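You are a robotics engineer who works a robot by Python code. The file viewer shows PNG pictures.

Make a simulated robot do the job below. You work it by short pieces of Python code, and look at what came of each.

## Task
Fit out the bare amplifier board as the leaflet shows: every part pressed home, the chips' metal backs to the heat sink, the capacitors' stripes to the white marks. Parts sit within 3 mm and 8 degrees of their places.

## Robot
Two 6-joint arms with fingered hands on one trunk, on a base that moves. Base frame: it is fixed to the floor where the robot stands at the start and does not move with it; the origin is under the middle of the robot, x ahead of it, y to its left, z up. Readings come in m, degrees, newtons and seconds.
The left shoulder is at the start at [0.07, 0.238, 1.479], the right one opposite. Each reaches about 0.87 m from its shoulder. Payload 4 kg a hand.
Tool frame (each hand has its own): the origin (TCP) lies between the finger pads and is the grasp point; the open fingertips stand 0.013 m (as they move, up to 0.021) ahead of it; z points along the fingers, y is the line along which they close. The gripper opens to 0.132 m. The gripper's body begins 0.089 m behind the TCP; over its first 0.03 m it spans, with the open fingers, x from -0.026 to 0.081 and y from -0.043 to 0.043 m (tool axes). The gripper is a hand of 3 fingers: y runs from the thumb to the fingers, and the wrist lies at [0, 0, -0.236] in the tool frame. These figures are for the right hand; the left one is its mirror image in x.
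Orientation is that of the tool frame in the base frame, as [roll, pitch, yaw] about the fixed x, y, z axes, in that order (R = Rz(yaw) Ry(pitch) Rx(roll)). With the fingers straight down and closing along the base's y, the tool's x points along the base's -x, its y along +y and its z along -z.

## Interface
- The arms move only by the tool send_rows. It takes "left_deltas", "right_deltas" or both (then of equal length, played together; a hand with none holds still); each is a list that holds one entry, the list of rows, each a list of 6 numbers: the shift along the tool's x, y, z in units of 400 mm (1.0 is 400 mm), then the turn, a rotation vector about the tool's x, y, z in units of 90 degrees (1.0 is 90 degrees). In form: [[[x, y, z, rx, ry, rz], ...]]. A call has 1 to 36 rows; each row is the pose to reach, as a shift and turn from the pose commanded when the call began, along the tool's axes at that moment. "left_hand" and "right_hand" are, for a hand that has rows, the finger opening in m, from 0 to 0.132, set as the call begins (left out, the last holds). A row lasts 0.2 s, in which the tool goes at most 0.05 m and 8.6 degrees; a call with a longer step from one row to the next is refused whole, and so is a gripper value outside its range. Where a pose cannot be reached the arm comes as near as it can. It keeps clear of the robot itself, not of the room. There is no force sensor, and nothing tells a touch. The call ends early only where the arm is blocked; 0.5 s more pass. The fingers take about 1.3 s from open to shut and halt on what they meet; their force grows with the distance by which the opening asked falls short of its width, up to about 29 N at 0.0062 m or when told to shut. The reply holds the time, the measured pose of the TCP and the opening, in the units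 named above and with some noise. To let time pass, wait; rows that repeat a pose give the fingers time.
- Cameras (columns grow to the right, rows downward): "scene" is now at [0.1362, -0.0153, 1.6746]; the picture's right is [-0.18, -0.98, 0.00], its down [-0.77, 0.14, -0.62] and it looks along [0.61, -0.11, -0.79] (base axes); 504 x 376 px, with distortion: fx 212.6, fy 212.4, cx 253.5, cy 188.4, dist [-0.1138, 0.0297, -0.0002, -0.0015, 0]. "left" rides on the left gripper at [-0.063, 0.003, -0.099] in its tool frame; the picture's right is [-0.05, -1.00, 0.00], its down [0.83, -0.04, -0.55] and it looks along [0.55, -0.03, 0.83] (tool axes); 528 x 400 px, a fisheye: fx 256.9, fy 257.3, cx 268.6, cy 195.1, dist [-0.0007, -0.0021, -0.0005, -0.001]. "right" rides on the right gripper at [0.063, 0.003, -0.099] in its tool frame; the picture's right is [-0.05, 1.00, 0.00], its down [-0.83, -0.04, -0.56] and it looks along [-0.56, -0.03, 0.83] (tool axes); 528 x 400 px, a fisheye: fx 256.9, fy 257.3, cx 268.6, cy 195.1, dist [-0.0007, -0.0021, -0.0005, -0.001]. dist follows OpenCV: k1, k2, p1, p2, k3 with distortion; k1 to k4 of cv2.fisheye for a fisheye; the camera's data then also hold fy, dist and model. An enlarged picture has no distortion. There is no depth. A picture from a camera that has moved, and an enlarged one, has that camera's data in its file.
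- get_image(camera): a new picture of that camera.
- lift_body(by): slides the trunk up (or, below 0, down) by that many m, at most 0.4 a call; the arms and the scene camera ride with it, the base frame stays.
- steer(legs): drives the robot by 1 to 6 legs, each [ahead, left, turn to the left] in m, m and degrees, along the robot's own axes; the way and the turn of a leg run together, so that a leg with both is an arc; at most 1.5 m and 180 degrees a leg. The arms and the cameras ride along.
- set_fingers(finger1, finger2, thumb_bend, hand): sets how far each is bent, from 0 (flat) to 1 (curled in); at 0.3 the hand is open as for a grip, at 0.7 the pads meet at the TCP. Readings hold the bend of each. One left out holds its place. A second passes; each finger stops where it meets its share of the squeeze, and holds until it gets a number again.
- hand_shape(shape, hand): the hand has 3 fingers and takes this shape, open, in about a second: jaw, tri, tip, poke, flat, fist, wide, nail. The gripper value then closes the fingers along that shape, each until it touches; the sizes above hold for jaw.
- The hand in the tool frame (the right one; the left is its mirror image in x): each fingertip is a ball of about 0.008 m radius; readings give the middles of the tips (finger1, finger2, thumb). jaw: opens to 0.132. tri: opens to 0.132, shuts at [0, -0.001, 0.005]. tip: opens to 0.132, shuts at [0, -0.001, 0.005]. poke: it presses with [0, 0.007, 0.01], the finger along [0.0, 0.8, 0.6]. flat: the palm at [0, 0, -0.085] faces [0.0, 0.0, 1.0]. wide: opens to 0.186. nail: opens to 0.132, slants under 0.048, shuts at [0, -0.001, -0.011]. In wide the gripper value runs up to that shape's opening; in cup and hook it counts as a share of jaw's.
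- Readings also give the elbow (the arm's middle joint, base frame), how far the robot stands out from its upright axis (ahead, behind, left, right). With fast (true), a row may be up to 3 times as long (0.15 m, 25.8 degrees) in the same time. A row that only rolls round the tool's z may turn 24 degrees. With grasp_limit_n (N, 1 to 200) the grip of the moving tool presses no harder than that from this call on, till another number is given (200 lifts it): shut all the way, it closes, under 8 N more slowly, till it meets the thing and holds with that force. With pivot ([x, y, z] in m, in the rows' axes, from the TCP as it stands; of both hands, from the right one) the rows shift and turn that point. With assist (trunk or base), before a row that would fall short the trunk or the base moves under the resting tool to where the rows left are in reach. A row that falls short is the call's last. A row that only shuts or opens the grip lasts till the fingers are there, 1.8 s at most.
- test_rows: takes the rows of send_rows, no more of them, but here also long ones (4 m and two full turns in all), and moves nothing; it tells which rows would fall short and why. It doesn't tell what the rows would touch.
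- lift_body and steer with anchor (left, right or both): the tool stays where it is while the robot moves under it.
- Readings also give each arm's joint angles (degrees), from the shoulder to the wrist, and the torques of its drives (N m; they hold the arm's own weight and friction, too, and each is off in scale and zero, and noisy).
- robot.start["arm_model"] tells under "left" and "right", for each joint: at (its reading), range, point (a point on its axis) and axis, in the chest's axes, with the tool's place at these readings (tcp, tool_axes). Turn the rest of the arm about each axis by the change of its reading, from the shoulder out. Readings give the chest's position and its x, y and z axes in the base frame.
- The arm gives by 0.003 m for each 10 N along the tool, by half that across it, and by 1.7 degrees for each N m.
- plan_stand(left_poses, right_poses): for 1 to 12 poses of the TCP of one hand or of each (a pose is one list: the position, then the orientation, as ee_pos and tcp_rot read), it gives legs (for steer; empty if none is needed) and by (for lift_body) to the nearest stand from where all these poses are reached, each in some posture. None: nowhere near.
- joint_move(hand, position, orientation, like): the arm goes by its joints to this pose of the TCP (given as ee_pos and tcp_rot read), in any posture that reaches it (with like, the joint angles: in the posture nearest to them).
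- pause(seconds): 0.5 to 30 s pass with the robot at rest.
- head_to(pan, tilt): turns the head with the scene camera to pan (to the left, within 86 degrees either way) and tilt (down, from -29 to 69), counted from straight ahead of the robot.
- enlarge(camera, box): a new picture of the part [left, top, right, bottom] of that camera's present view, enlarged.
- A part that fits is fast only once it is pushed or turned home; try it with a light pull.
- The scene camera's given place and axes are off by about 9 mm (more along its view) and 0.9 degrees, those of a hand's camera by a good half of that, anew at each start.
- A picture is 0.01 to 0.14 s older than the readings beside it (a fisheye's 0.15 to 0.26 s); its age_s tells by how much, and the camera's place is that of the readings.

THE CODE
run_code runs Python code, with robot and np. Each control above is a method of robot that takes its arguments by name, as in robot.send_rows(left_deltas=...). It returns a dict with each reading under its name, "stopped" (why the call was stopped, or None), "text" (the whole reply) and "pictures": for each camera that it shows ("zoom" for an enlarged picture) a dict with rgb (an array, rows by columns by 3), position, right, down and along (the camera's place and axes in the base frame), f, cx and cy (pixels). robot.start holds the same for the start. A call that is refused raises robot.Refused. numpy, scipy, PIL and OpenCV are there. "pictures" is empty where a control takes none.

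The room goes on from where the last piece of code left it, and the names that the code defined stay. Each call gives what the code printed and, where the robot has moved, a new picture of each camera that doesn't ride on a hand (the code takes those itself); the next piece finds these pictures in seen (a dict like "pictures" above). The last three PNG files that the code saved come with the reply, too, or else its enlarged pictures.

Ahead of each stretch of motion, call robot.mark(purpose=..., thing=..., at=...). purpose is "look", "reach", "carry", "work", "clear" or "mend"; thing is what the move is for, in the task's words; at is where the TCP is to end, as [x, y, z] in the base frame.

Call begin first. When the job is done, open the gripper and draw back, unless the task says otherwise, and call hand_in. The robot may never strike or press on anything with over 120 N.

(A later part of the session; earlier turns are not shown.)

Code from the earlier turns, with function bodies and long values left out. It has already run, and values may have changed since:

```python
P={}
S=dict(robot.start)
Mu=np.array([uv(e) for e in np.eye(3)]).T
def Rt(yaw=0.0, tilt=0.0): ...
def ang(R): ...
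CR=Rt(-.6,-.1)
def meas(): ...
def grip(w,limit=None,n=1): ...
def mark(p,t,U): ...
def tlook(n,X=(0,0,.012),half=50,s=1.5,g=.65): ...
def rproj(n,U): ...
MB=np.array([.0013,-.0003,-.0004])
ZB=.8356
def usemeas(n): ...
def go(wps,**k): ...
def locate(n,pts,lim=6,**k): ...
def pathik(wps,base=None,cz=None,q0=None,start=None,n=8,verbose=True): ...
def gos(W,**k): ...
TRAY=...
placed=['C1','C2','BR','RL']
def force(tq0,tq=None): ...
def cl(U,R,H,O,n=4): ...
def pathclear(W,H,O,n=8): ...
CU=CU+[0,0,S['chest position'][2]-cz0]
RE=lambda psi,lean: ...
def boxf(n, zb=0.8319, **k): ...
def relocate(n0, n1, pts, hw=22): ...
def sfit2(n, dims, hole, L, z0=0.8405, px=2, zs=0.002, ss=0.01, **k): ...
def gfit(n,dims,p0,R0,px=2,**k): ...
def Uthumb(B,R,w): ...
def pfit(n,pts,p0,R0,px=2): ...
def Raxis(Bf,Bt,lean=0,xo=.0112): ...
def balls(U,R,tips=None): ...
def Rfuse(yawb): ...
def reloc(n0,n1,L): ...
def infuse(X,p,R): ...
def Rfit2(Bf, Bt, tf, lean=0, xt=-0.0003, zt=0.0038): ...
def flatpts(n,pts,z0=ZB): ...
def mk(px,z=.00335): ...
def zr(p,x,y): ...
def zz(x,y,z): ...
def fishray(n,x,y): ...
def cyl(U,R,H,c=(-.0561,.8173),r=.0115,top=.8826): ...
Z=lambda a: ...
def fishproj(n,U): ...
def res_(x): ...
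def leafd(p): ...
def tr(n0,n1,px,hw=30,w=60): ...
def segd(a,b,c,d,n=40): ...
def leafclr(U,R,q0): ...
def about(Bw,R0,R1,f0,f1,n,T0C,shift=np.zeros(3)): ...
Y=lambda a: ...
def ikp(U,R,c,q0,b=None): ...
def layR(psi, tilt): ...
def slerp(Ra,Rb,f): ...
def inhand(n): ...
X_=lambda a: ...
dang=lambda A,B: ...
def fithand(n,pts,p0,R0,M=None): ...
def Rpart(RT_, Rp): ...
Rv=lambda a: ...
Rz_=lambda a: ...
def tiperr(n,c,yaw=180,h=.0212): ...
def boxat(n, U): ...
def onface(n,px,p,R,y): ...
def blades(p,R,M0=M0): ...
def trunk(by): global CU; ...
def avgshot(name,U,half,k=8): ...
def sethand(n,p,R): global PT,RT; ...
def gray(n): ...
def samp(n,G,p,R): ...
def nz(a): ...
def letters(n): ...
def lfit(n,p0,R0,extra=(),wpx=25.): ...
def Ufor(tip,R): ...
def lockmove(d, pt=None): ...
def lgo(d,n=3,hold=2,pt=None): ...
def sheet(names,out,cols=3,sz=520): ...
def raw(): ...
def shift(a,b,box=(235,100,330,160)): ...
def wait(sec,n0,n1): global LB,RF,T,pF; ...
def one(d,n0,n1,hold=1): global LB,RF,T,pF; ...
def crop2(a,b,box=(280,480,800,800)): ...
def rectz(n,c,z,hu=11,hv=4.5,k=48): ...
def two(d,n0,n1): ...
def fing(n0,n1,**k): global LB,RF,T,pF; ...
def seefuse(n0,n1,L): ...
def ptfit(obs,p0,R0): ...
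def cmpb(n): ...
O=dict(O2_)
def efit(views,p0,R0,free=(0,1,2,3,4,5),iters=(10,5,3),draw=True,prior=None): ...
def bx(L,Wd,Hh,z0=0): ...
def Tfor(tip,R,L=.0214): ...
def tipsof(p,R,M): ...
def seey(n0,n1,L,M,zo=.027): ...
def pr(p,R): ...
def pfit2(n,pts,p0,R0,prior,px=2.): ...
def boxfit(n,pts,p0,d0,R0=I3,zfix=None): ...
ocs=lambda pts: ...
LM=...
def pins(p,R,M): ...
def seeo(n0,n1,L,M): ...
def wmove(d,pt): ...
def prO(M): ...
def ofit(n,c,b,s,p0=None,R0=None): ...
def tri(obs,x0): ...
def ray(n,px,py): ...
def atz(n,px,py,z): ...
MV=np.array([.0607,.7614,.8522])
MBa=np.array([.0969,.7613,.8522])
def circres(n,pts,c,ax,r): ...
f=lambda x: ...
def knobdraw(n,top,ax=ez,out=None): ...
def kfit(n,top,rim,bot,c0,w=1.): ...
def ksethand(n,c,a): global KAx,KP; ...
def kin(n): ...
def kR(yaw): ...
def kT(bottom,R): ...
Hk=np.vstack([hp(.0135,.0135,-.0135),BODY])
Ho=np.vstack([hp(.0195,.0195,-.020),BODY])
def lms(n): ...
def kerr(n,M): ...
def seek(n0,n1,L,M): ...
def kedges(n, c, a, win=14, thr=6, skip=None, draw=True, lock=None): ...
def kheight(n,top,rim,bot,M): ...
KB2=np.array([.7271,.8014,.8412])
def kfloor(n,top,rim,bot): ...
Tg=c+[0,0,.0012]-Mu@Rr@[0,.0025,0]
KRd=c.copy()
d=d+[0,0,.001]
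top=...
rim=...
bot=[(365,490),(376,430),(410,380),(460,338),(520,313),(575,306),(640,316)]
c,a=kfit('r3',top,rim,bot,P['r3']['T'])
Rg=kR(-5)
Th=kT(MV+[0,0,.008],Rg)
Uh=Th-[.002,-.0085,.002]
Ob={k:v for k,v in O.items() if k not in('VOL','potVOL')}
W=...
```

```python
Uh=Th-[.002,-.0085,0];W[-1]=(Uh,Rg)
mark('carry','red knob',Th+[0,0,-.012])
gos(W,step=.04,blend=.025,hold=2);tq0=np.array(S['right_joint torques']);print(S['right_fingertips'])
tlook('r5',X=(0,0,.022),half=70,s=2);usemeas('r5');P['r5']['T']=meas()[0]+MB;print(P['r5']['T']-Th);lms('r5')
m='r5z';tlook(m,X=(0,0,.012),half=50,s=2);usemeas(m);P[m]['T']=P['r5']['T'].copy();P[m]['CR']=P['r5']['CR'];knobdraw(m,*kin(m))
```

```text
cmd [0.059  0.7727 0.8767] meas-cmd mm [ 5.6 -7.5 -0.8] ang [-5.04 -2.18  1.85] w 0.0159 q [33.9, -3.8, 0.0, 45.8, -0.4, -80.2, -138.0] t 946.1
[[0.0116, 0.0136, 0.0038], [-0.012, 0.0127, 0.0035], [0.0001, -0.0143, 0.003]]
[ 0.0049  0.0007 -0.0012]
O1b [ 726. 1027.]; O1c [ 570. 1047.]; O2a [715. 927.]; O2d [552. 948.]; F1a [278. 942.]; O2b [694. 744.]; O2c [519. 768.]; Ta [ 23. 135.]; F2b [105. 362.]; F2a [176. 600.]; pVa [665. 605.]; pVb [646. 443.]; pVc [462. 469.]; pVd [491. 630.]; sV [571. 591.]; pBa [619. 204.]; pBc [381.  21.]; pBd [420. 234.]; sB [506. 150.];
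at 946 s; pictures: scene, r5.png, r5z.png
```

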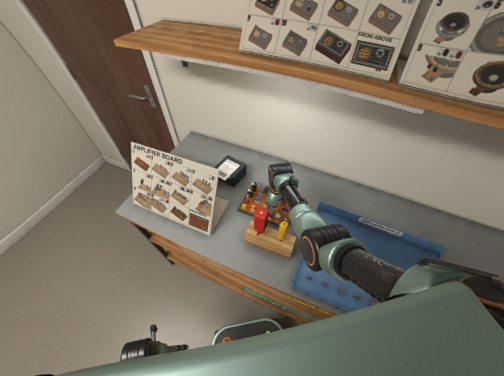

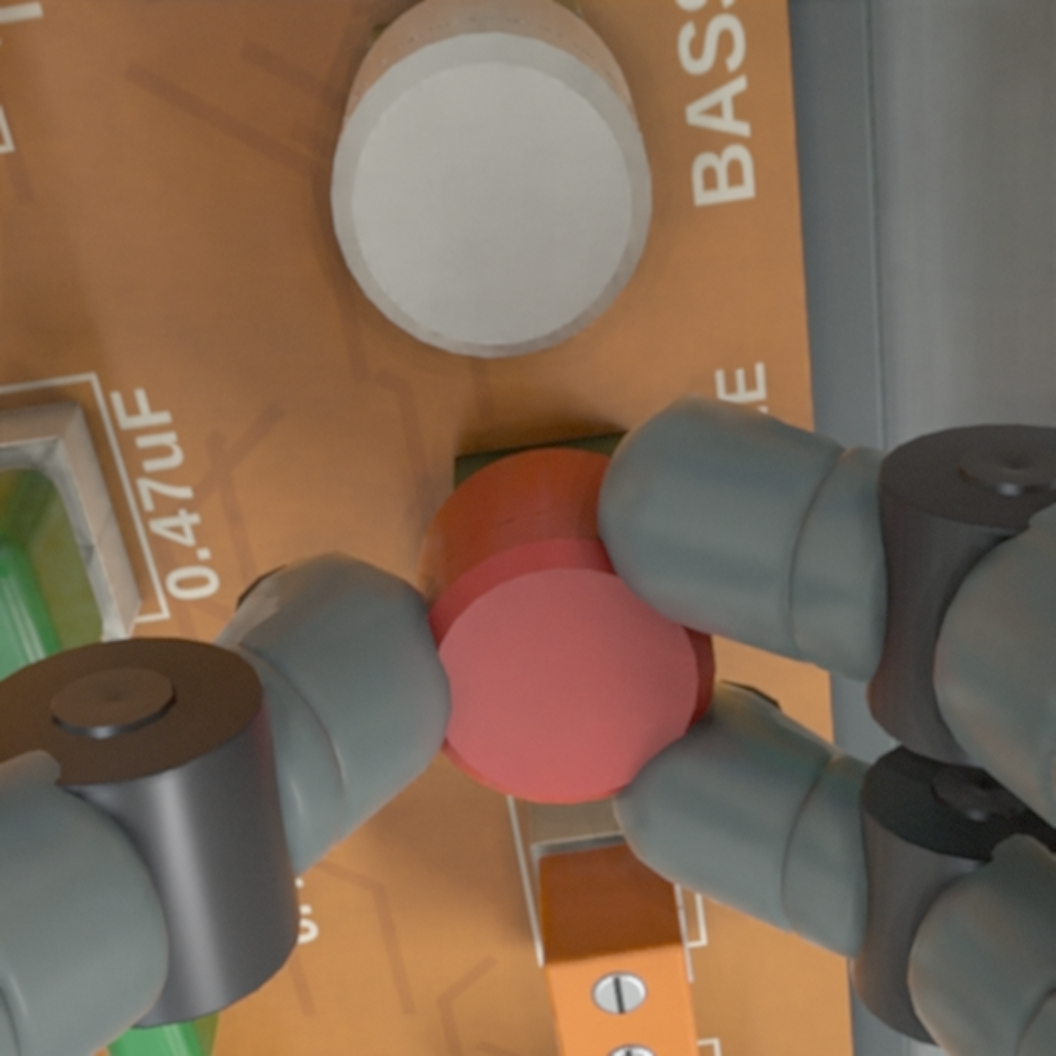

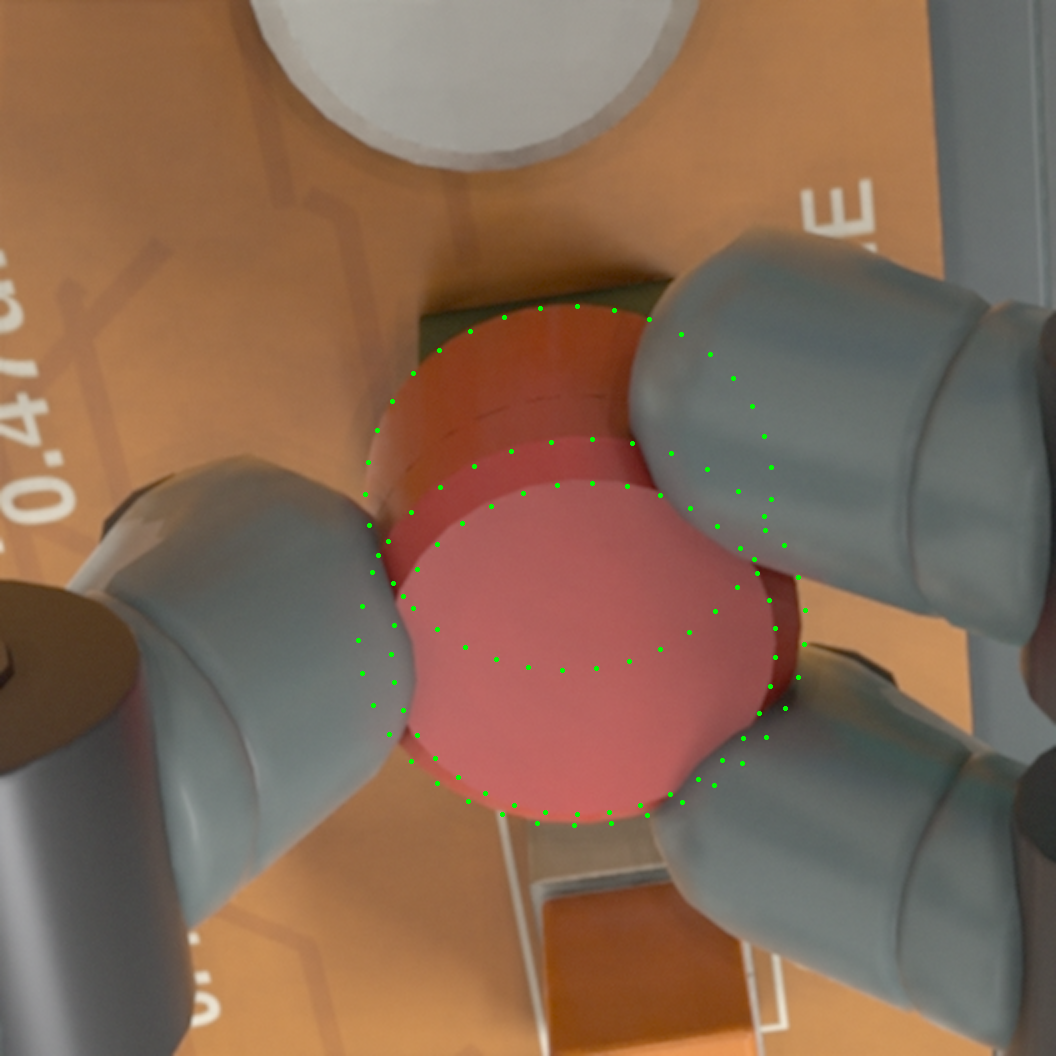

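```python
KP=KP+[0,0,.0003]
L5=[(LM['F2b'],(94,376)),(LM['F2a'],(166,615)),(LM['O2a'],(704,944)),(LM['O1b'],(717,1041)),((MV[0]+.00795,MV[1]+.00795,ZB),(455,457)),((MBa[0],MBa[1],.860),(491,202))]
T5=locate('r5',L5);print((rproj('r5',np.array([a for a,b in L5]+[LM['Ta']])-T5)-([b for a,b in L5]+[(11,149)])).round(0).tolist());P['r5']['m']=meas()[0]
e=kerr('r5',MV)
```

```text
r5 TCP in board frame [0.0669 0.7637 0.8745] minus reading [ 1.  -1.1 -1. ] minus cmd [ 7.9 -9.  -2.2] rms 2.1
[[-1.0, 3.0], [-1.0, 1.0], [2.0, -3.0], [0.0, -0.0], [-3.0, -4.0], [2.0, 1.0], [-0.0, 4.0]]
knob bottom minus shaft top [ 5.81 -0.38  5.51] axis deg [ 0.3 -0.3]
at 946 s; pictures: none, as the robot has not moved
```

```python
gos([(CU+[-.0058,.0004,-.003],CR)],n=2,hold=2)
L5t=[l for l in L5[:5]]
T6,L6,e=seek('r5','r6',L5t,MV)
```

```text
cmd [0.0532 0.7731 0.8737] meas-cmd mm [ 4.7 -8.9 -0.8] ang [-4.98 -2.23  1.87] w 0.0159 q [35.3, -4.3, 0.0, 42.8, -0.7, -78.6, -137.6] t 946.9
4 marks [(np.int64(64), np.int64(314)), (np.int64(141), np.int64(567)), (np.int64(700), np.int64(914)), (np.int64(440), np.int64(401))]
r6 TCP in board frame [0.0604 0.7637 0.8716] minus reading [ 1.2 -0.1 -0.9] minus cmd [ 7.2 -9.4 -2.1] rms 2.4
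knob bottom minus shaft top [-0.7  -0.4   2.58] axis deg [ 0.3 -0.3]
F [0.2 0.2 0.1] [[0.0116, 0.0136, 0.0038], [-0.012, 0.0127, 0.0035], [0.0001, -0.0143, 0.003]]
at 947 s; pictures: scene, r6.png, r6z.png
```

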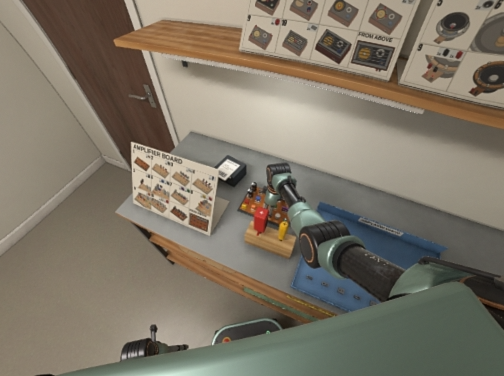

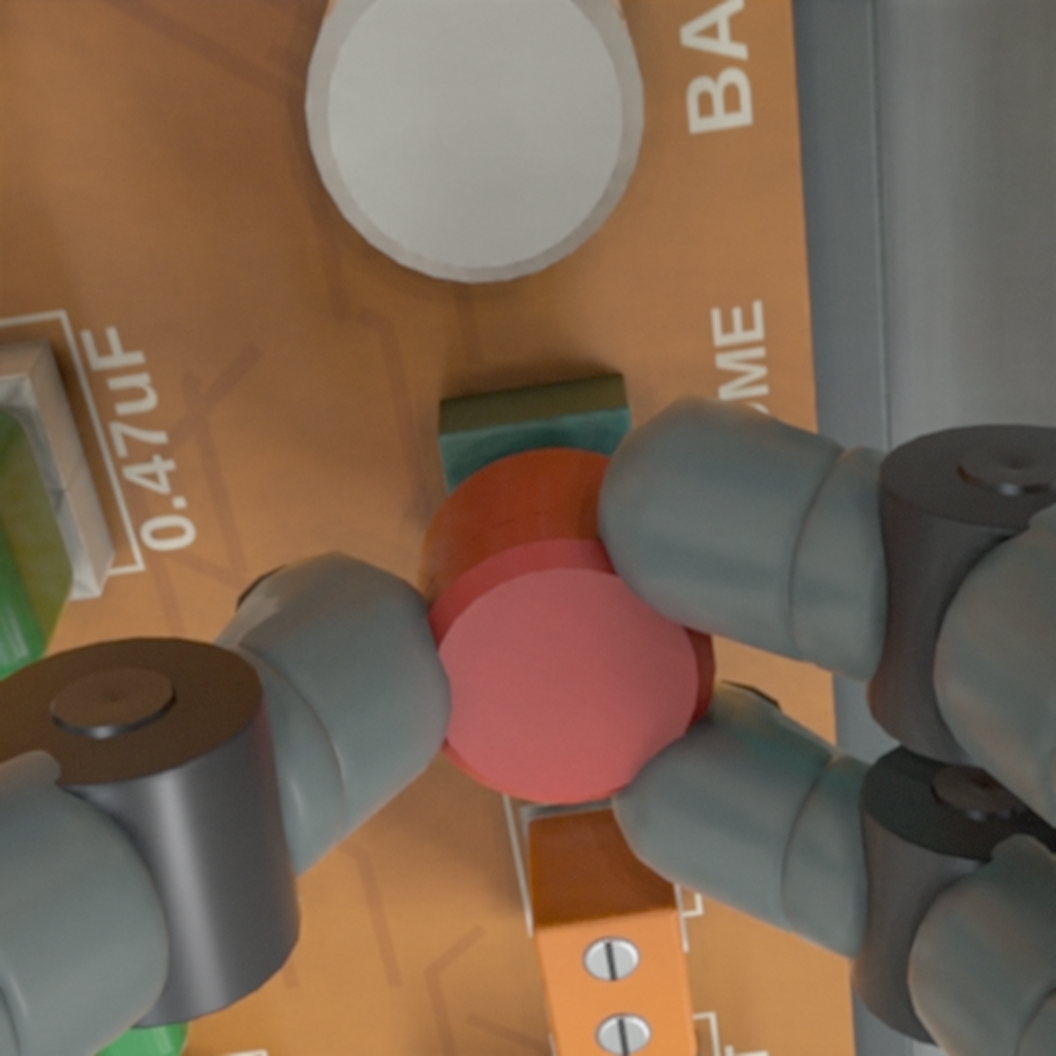

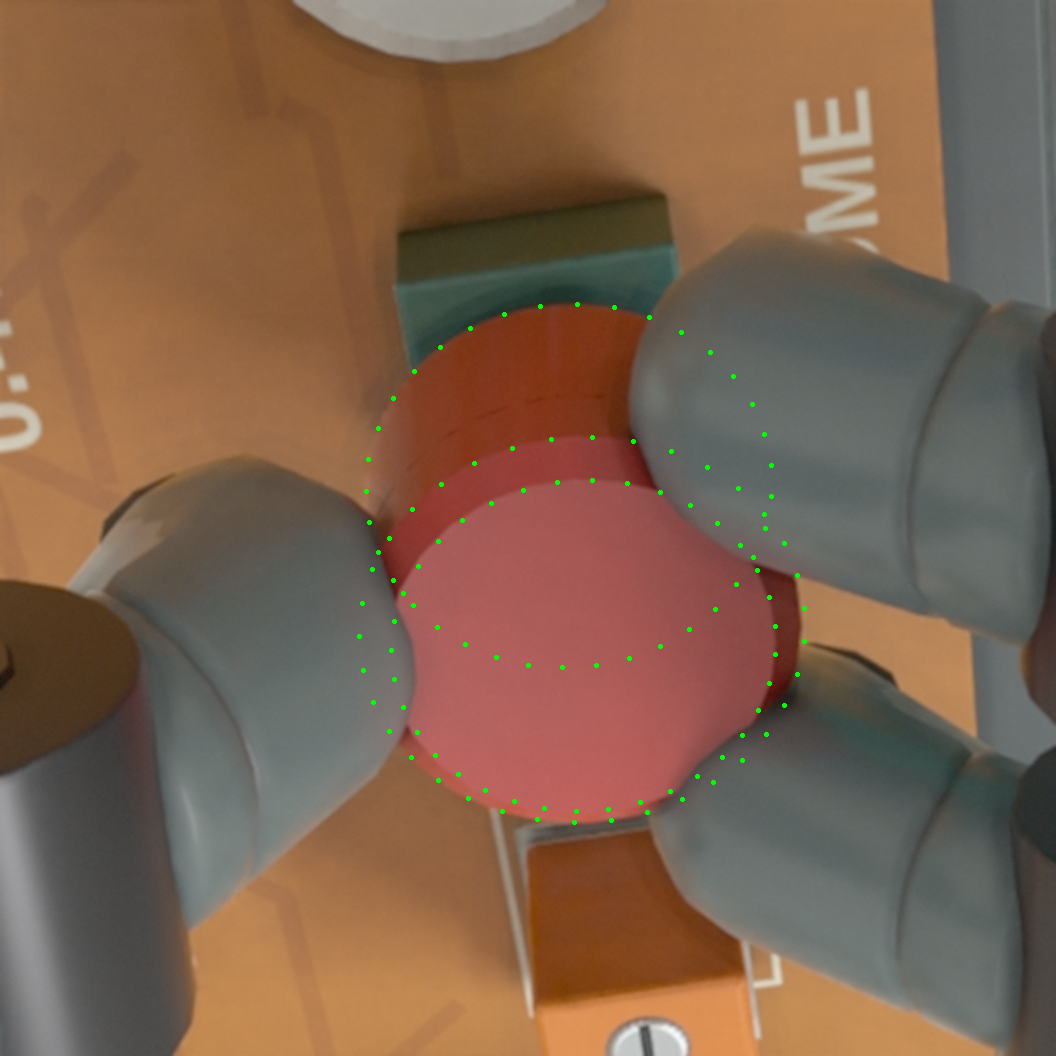

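```python
L6=L6+[(LM['pVb'],(630,407)),(LM['pVc'],(439,434)),(LM['O1b'],(713,1015))]
T6=locate('r6',L6);print((rproj('r6',np.array([a for a,b in L6])-T6)-[b for a,b in L6]).round(0).tolist());e=kerr('r6',MV)
assert np.abs(e[:2]).max()<.0013
mark('work','red knob',T6+[0,0,-.012])
gos([(CU+[-e[0]*.8,-e[1]*.8,-.0015],CR),(CU+[-e[0]*.8,-e[1]*.8,-.0065],CR)],n=3,blend=0,hold=2)
T7,L7,e=seek('r6','r7',[L6[i] for i in (0,1,2,3,6)],MV)
```

```text
r6 TCP in board frame [0.0606 0.7637 0.8717] minus reading [ 1.4 -0.1 -0.8] minus cmd [ 7.4 -9.4 -2. ] rms 2.3
[[1.0, 5.0], [1.0, 3.0], [2.0, -2.0], [-2.0, -2.0], [-1.0, -3.0], [-2.0, -2.0], [1.0, 1.0]]
knob bottom minus shaft top [-0.52 -0.39  2.7 ] axis deg [ 0.3 -0.3]
cmd [0.0536 0.7734 0.8672] meas-cmd mm [ 5.7 -7.5 -0.5] ang [-4.98 -2.2   1.84] w 0.016 q [36.2, -4.1, 0.0, 40.3, -0.5, -77.0, -137.6] t 948.0
4 marks [(np.int64(64), np.int64(349)), (np.int64(143), np.int64(606)), (np.int64(716), np.int64(955)), (np.int64(450), np.int64(437))]
r7 TCP in board frame [0.0613 0.7646 0.8657] minus reading [ 0.6 -1.  -0.6] minus cmd [ 7.6 -8.8 -1.5] rms 2.1
knob bottom minus shaft top [ 0.16  0.44 -3.3 ] axis deg [ 0.3 -0.3]
F [-0.8  2.4 -1.3] [[0.0116, 0.0136, 0.0038], [-0.012, 0.0127, 0.0035], [0.0001, -0.0143, 0.003]]
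at 948 s; pictures: scene, r7.png, r7z.png
```

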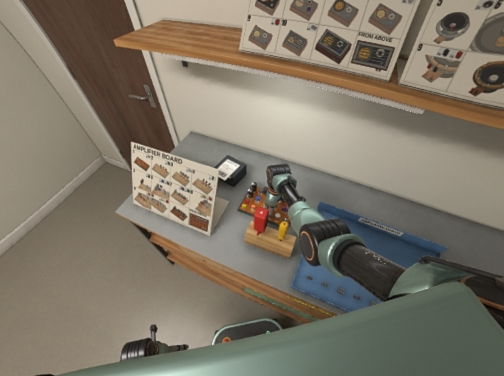

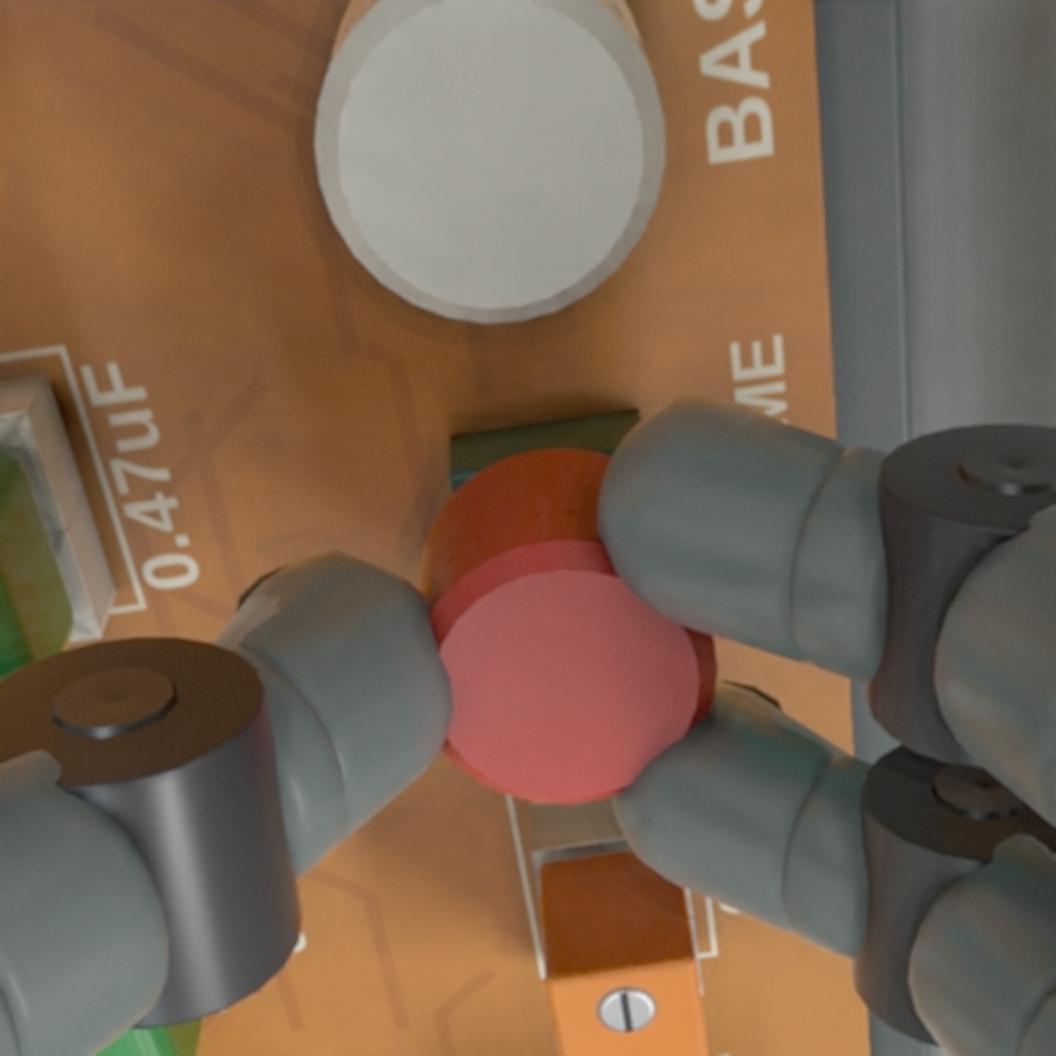

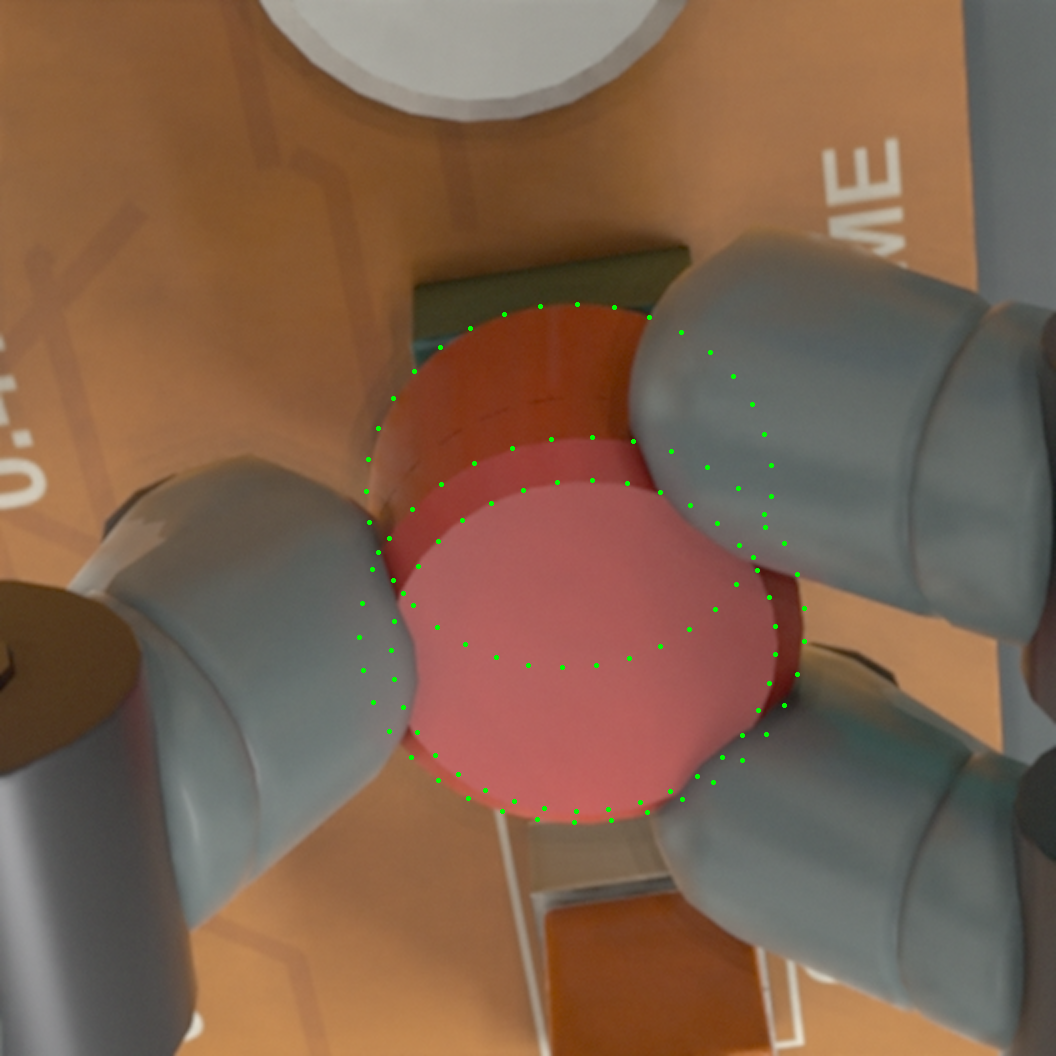

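```python
Un=CU+[0,-.0003,-.0055]
gos([(Un,CR),(Un+[.0026,-.0021,-.0115],CR)],n=6,blend=0,hold=2)
T8,L8,e=seek('r7','r8',L7,MV)
tlook('r8s',X=(0,0,.012),half=50,s=2);P['r8s']['T']=T8.copy();P['r8s']['CR']=P['r8']['CR'];knobdraw('r8s',np.r_[MV[:2],.860])
```

```text
cmd [0.0562 0.771  0.8502] meas-cmd mm [ 2.2 -5.9  8.7] ang [-4.98 -1.88  2.22] w 0.0167 q [37.2, -4.0, 0.0, 36.8, -0.3, -74.1, -137.7] t 949.7
3 marks [(np.int64(42), np.int64(378)), (np.int64(720), np.int64(997)), (np.int64(444), np.int64(470))]
r8 TCP in board frame [0.061  0.7641 0.8585] minus reading [ 1.3 -0.7  0.1] minus cmd [ 4.8 -6.9  8.3] rms 2.7
knob bottom minus shaft top [ -0.17   0.1  -10.49] axis deg [ 0.7 -0.6]
F [  1.1   1.8 -14. ] [[0.012, 0.0133, 0.0028], [-0.012, 0.0127, 0.0035], [0.0, -0.0134, 0.0023]]
at 950 s; pictures: scene, r8.png, r8z.png, r8s.png
```

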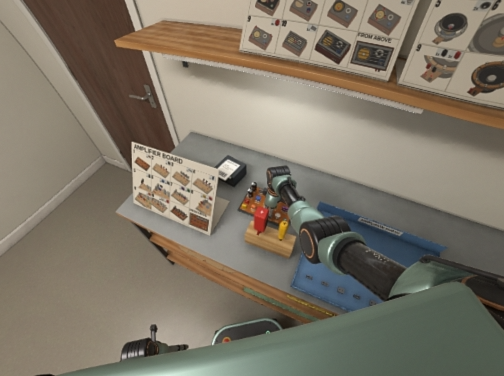

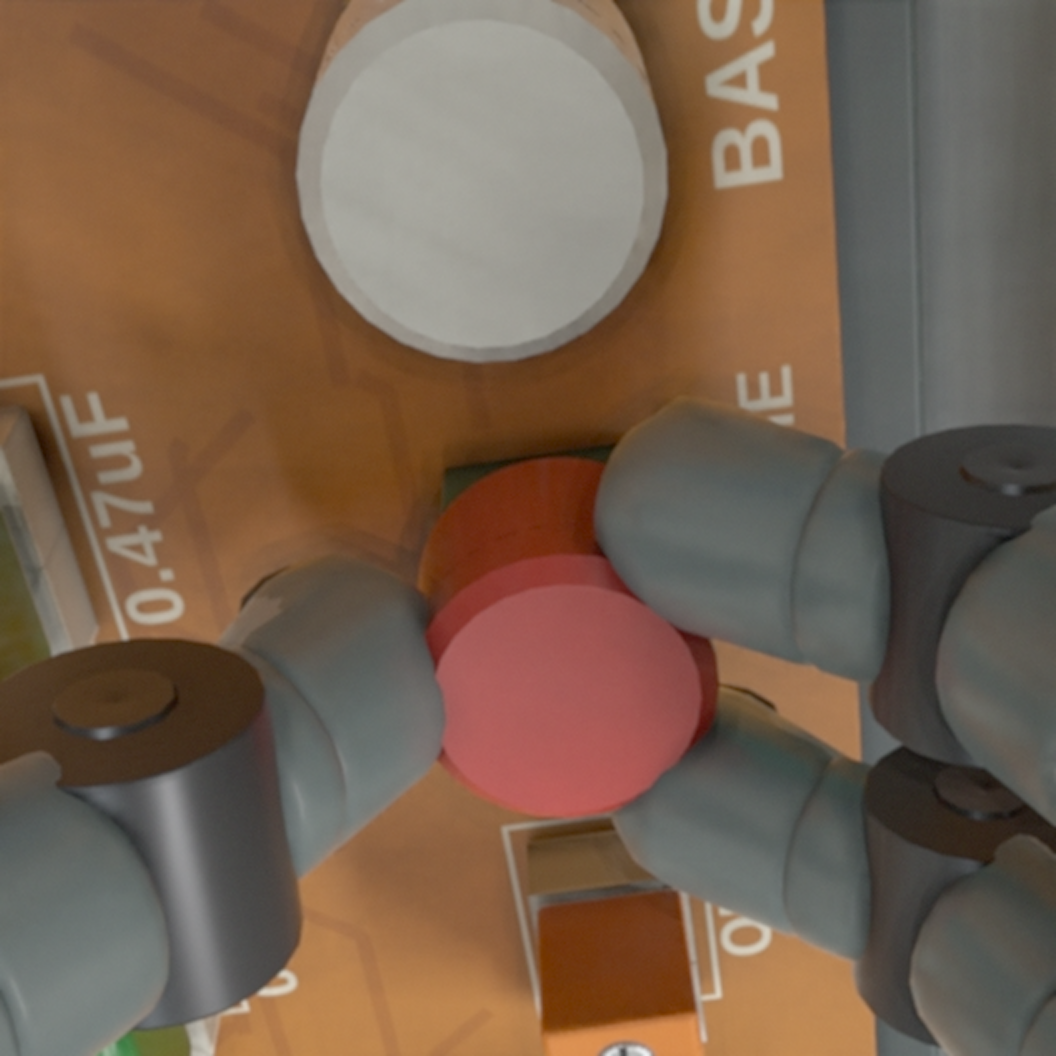

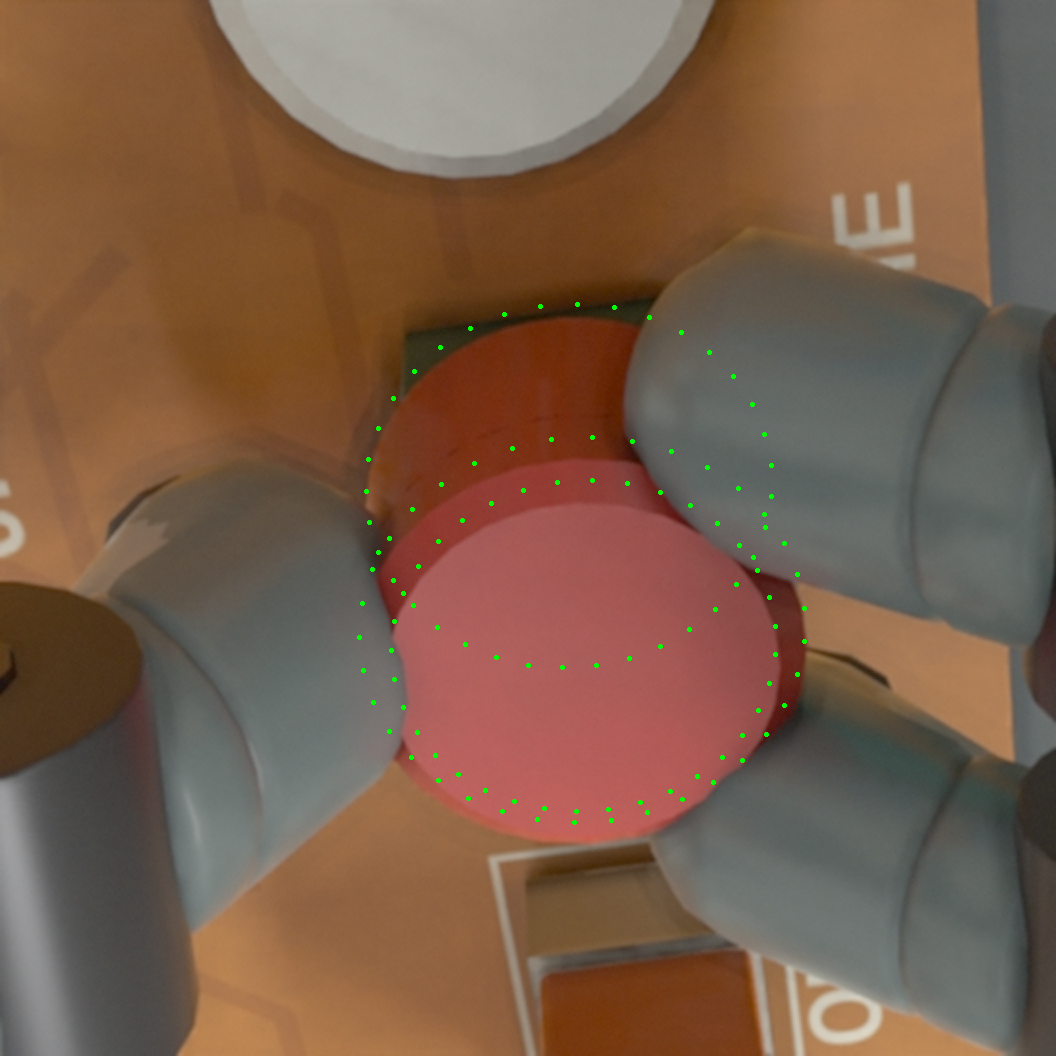

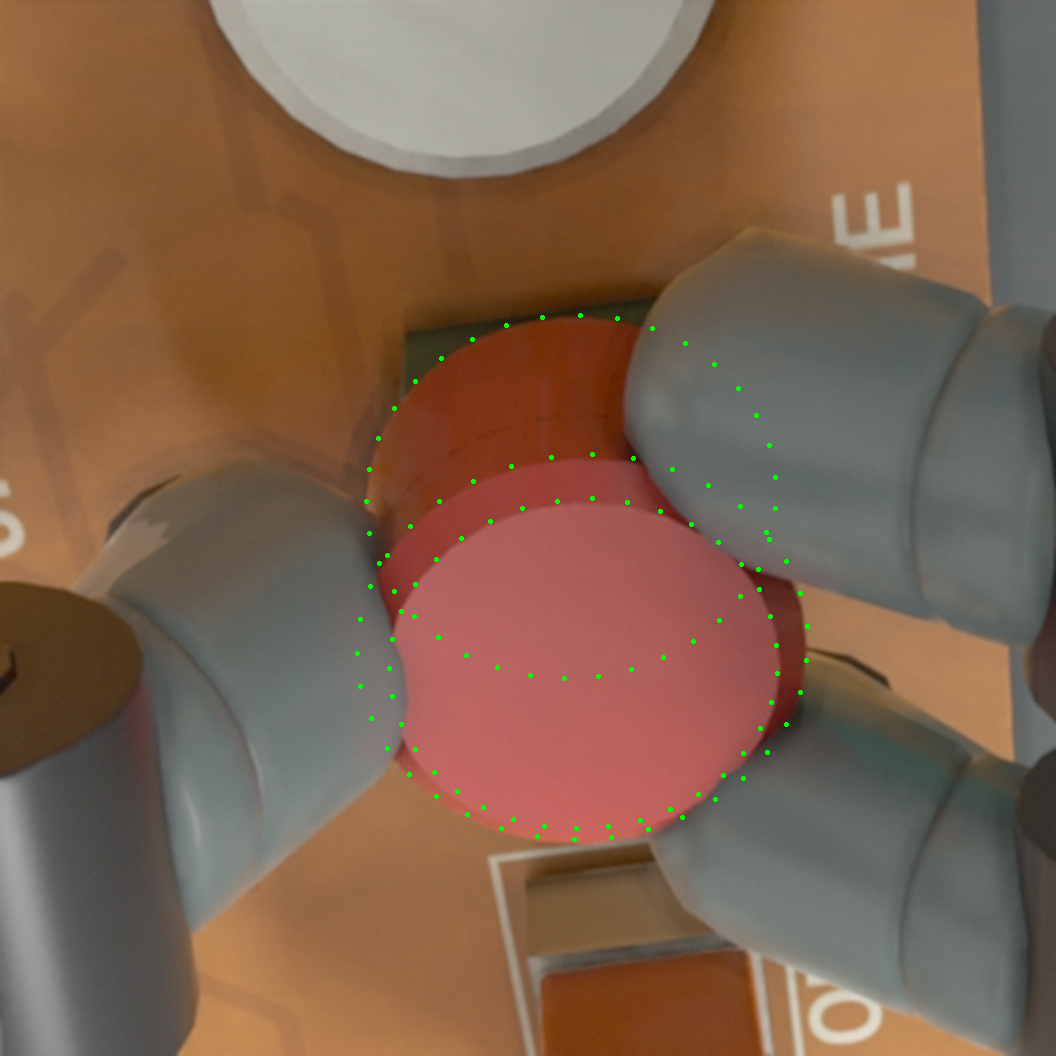

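```python
gos([(Un,CR),(Un+[-.0004,.0003,.0022],CR)],n=3,blend=0,hold=2)
T9,L9,e=seek('r8','r9',L8+[(LM['O2c'],(503,828))],MV)
tlook('r9s',X=(0,0,.012),half=50,s=2);P['r9s']['T']=T9.copy();P['r9s']['CR']=P['r9']['CR'];knobdraw('r9s',np.r_[MV[:2],.860])
```

```text
cmd [0.0532 0.7734 0.8639] meas-cmd mm [ 5.6 -6.9 -2. ] ang [-5.06 -2.3   1.71] w 0.0165 q [36.8, -4.1, 0.0, 38.2, -0.5, -75.7, -137.6] t 950.9
4 marks [(np.int64(50), np.int64(371)), (np.int64(721), np.int64(987)), (np.int64(448), np.int64(461)), (np.int64(505), np.int64(819))]
r9 TCP in board frame [0.0611 0.7644 0.8607] minus reading [ 1.  -1.9 -0.8] minus cmd [ 7.9 -9.  -3.2] rms 2.9
knob bottom minus shaft top [ 0.06  0.25 -8.32] axis deg [ 0.2 -0.2]
F [-3.6  1.2  2.4] [[0.0117, 0.0125, 0.0038], [-0.0125, 0.0132, 0.0055], [0.0, -0.0134, 0.0023]]
at 951 s; pictures: scene, r9.png, r9z.png, r9s.png
```

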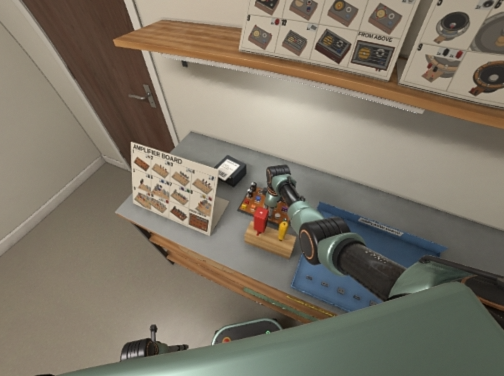

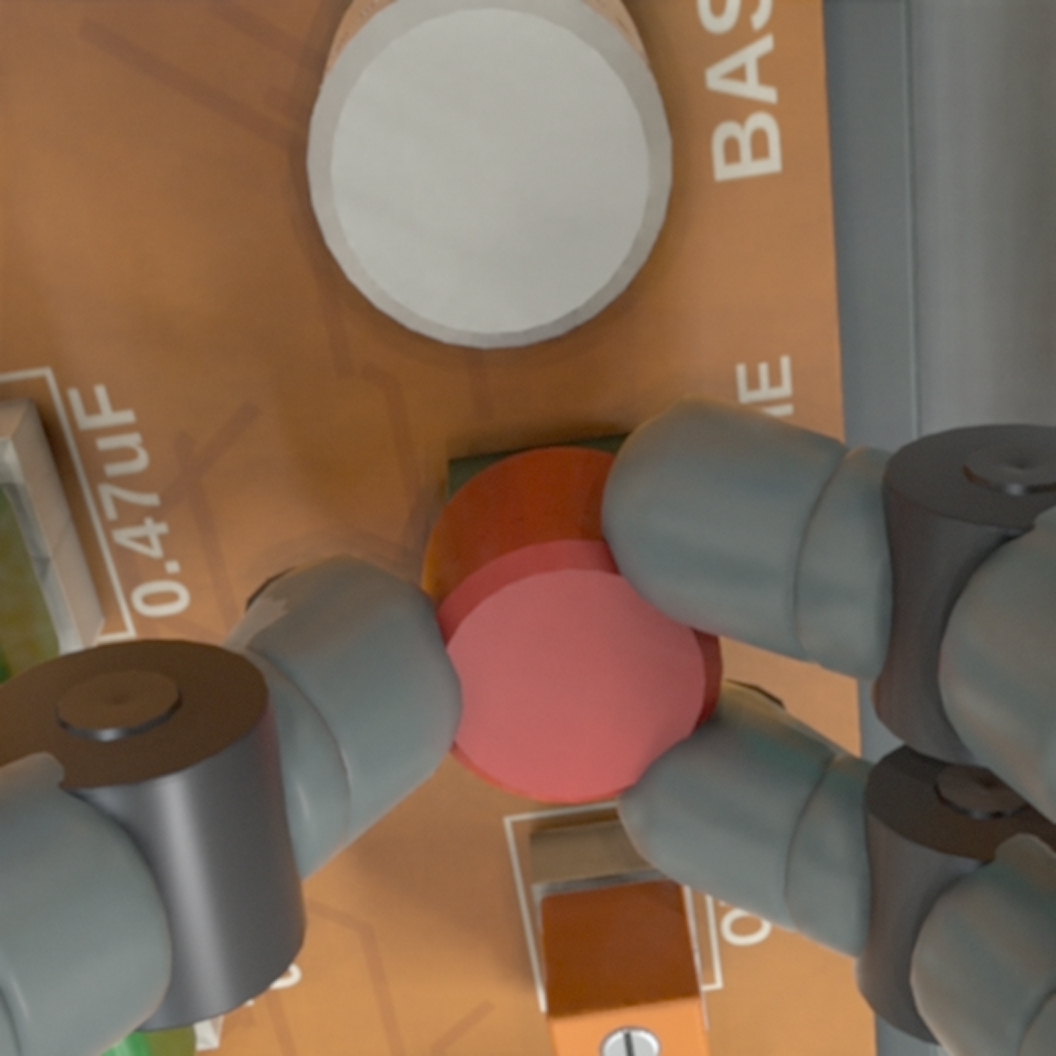

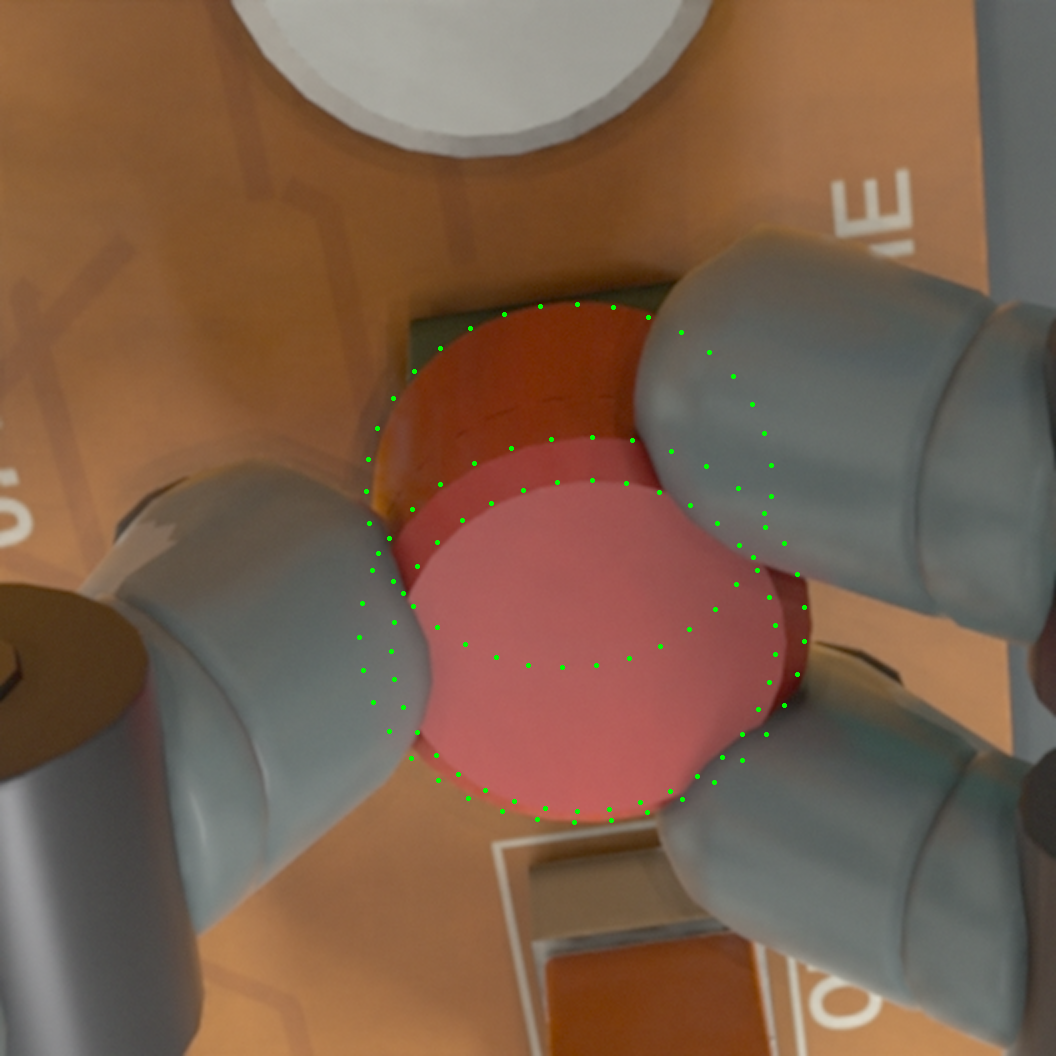

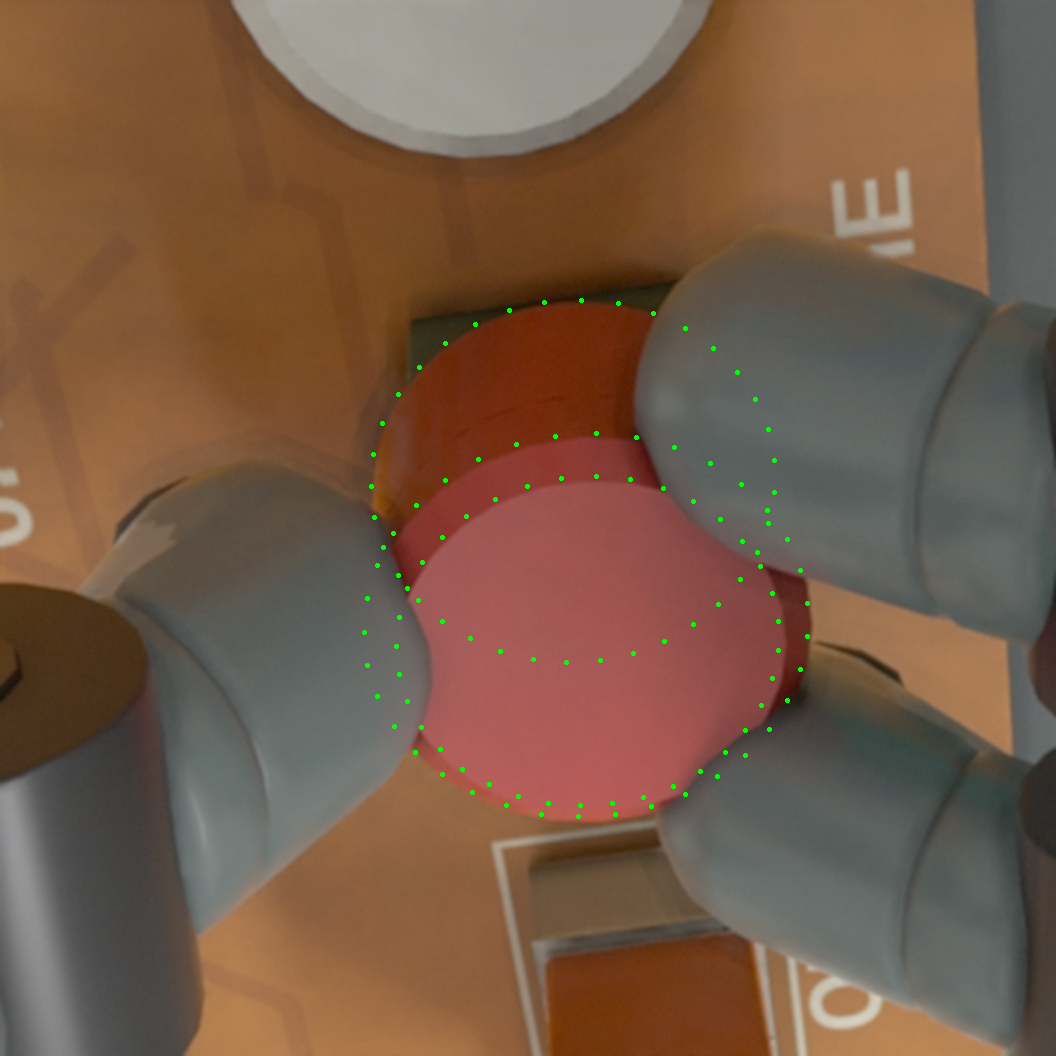

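```python
placed.append('KV');O['VOL']=((MV[0]-.011,MV[1]-.011,.8),(MV[0]+.011,MV[1]+.011,.860))
mark('clear','red knob',[.062,.764,.895])
gos([(Un+[0,-.0018,.0005],CR)],grip=.025,n=1,hold=2);print(force(tq0),S['right_fingertips'])
Rw=Rt(-40,0);Tg=np.r_[KB2[:2],.8418]-Mu@Rw@[0,.0025,0];Uh=Tg+[-.005,.006,.035];DZ=.065
W=[(CU+[0,0,.04],CR),(np.array([.16,.785,.925]),Rt(-12,0)),(np.array([.45,.82,.94]),Rt(-30,0)),(Uh+[0,0,DZ],Rw)]
pathik(W,n=4);print(go(W,test=True,step=.04,blend=.03,hold=0)[:300])
pathik([(Uh+[0,0,-.031],Rw)],cz=S['chest position'][2]-DZ,q0=[0,60,0,40,70,-60,-155],start=(Uh,Rw),n=2)
tlook('r10',X=(0,0,.012),half=50,s=2)
```

```text
cmd [0.0536 0.7713 0.8622] meas-cmd mm [ 5.3 -7.4 -0. ] ang [-4.96 -2.16  1.81] w 0.0245 q [36.0, -4.2, 0.0, 39.8, -0.6, -76.2, -137.6] t 952.7
[ 1.2 -0.6  1. ] [[0.0115, 0.0183, 0.0038], [-0.0121, 0.0169, 0.0047], [-0.0003, -0.018, 0.0019]]
 at [0.054 0.771 0.902] q [  37.   -4.    0.   46.   -0.  -83. -138.] err 0.0 clr 0.084 elbow [0.251 0.538 1.209]
 at [0.16  0.785 0.925] q [  23.    6.    0.   71.    5.  -95. -135.] err 0.0 clr 0.123 elbow [0.331 0.518 1.166]
 at [0.45 0.82 0.94] q [  -1.   49.    0.   80.   49.  -83. -122.] err 0.0 clr 0.318 elbow [0.574 0.534 1.235]
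 at [0.724 0.809 0.942] q [ -16.   68.    0.   46.   86.  -63. -152.] err 0.0 clr 0.515 elbow [0.638 0.54  1.323]
 min [ -22.   -4.    0.   34.   -0.  -96. -152.] max [  40.   69.    0.   83.   86.  -61. -122.] maxstep 16.0 err 0.0 clr 0.067
every row is in reach
right fingertips at the last pose, as now bent (base frame): [[0.942, -0.5, 0.933], [0.953, -0.479, 0.932], [0.98, -0.504, 0.935]]
 at [0.724 0.809 0.846] q [  -5.   61.    0.   36.   76.  -64. -157.] err 0.0 clr 0.446 elbow [0.613 0.55  1.226]
 min [ -10.   61.    0.   36.   76.  -64. -157.] max [  -5.   64.    0.   41.   81.  -64. -154.] maxstep 6.0 err 0.0 clr 0.446
at 953 s; pictures: scene, r10.png
```

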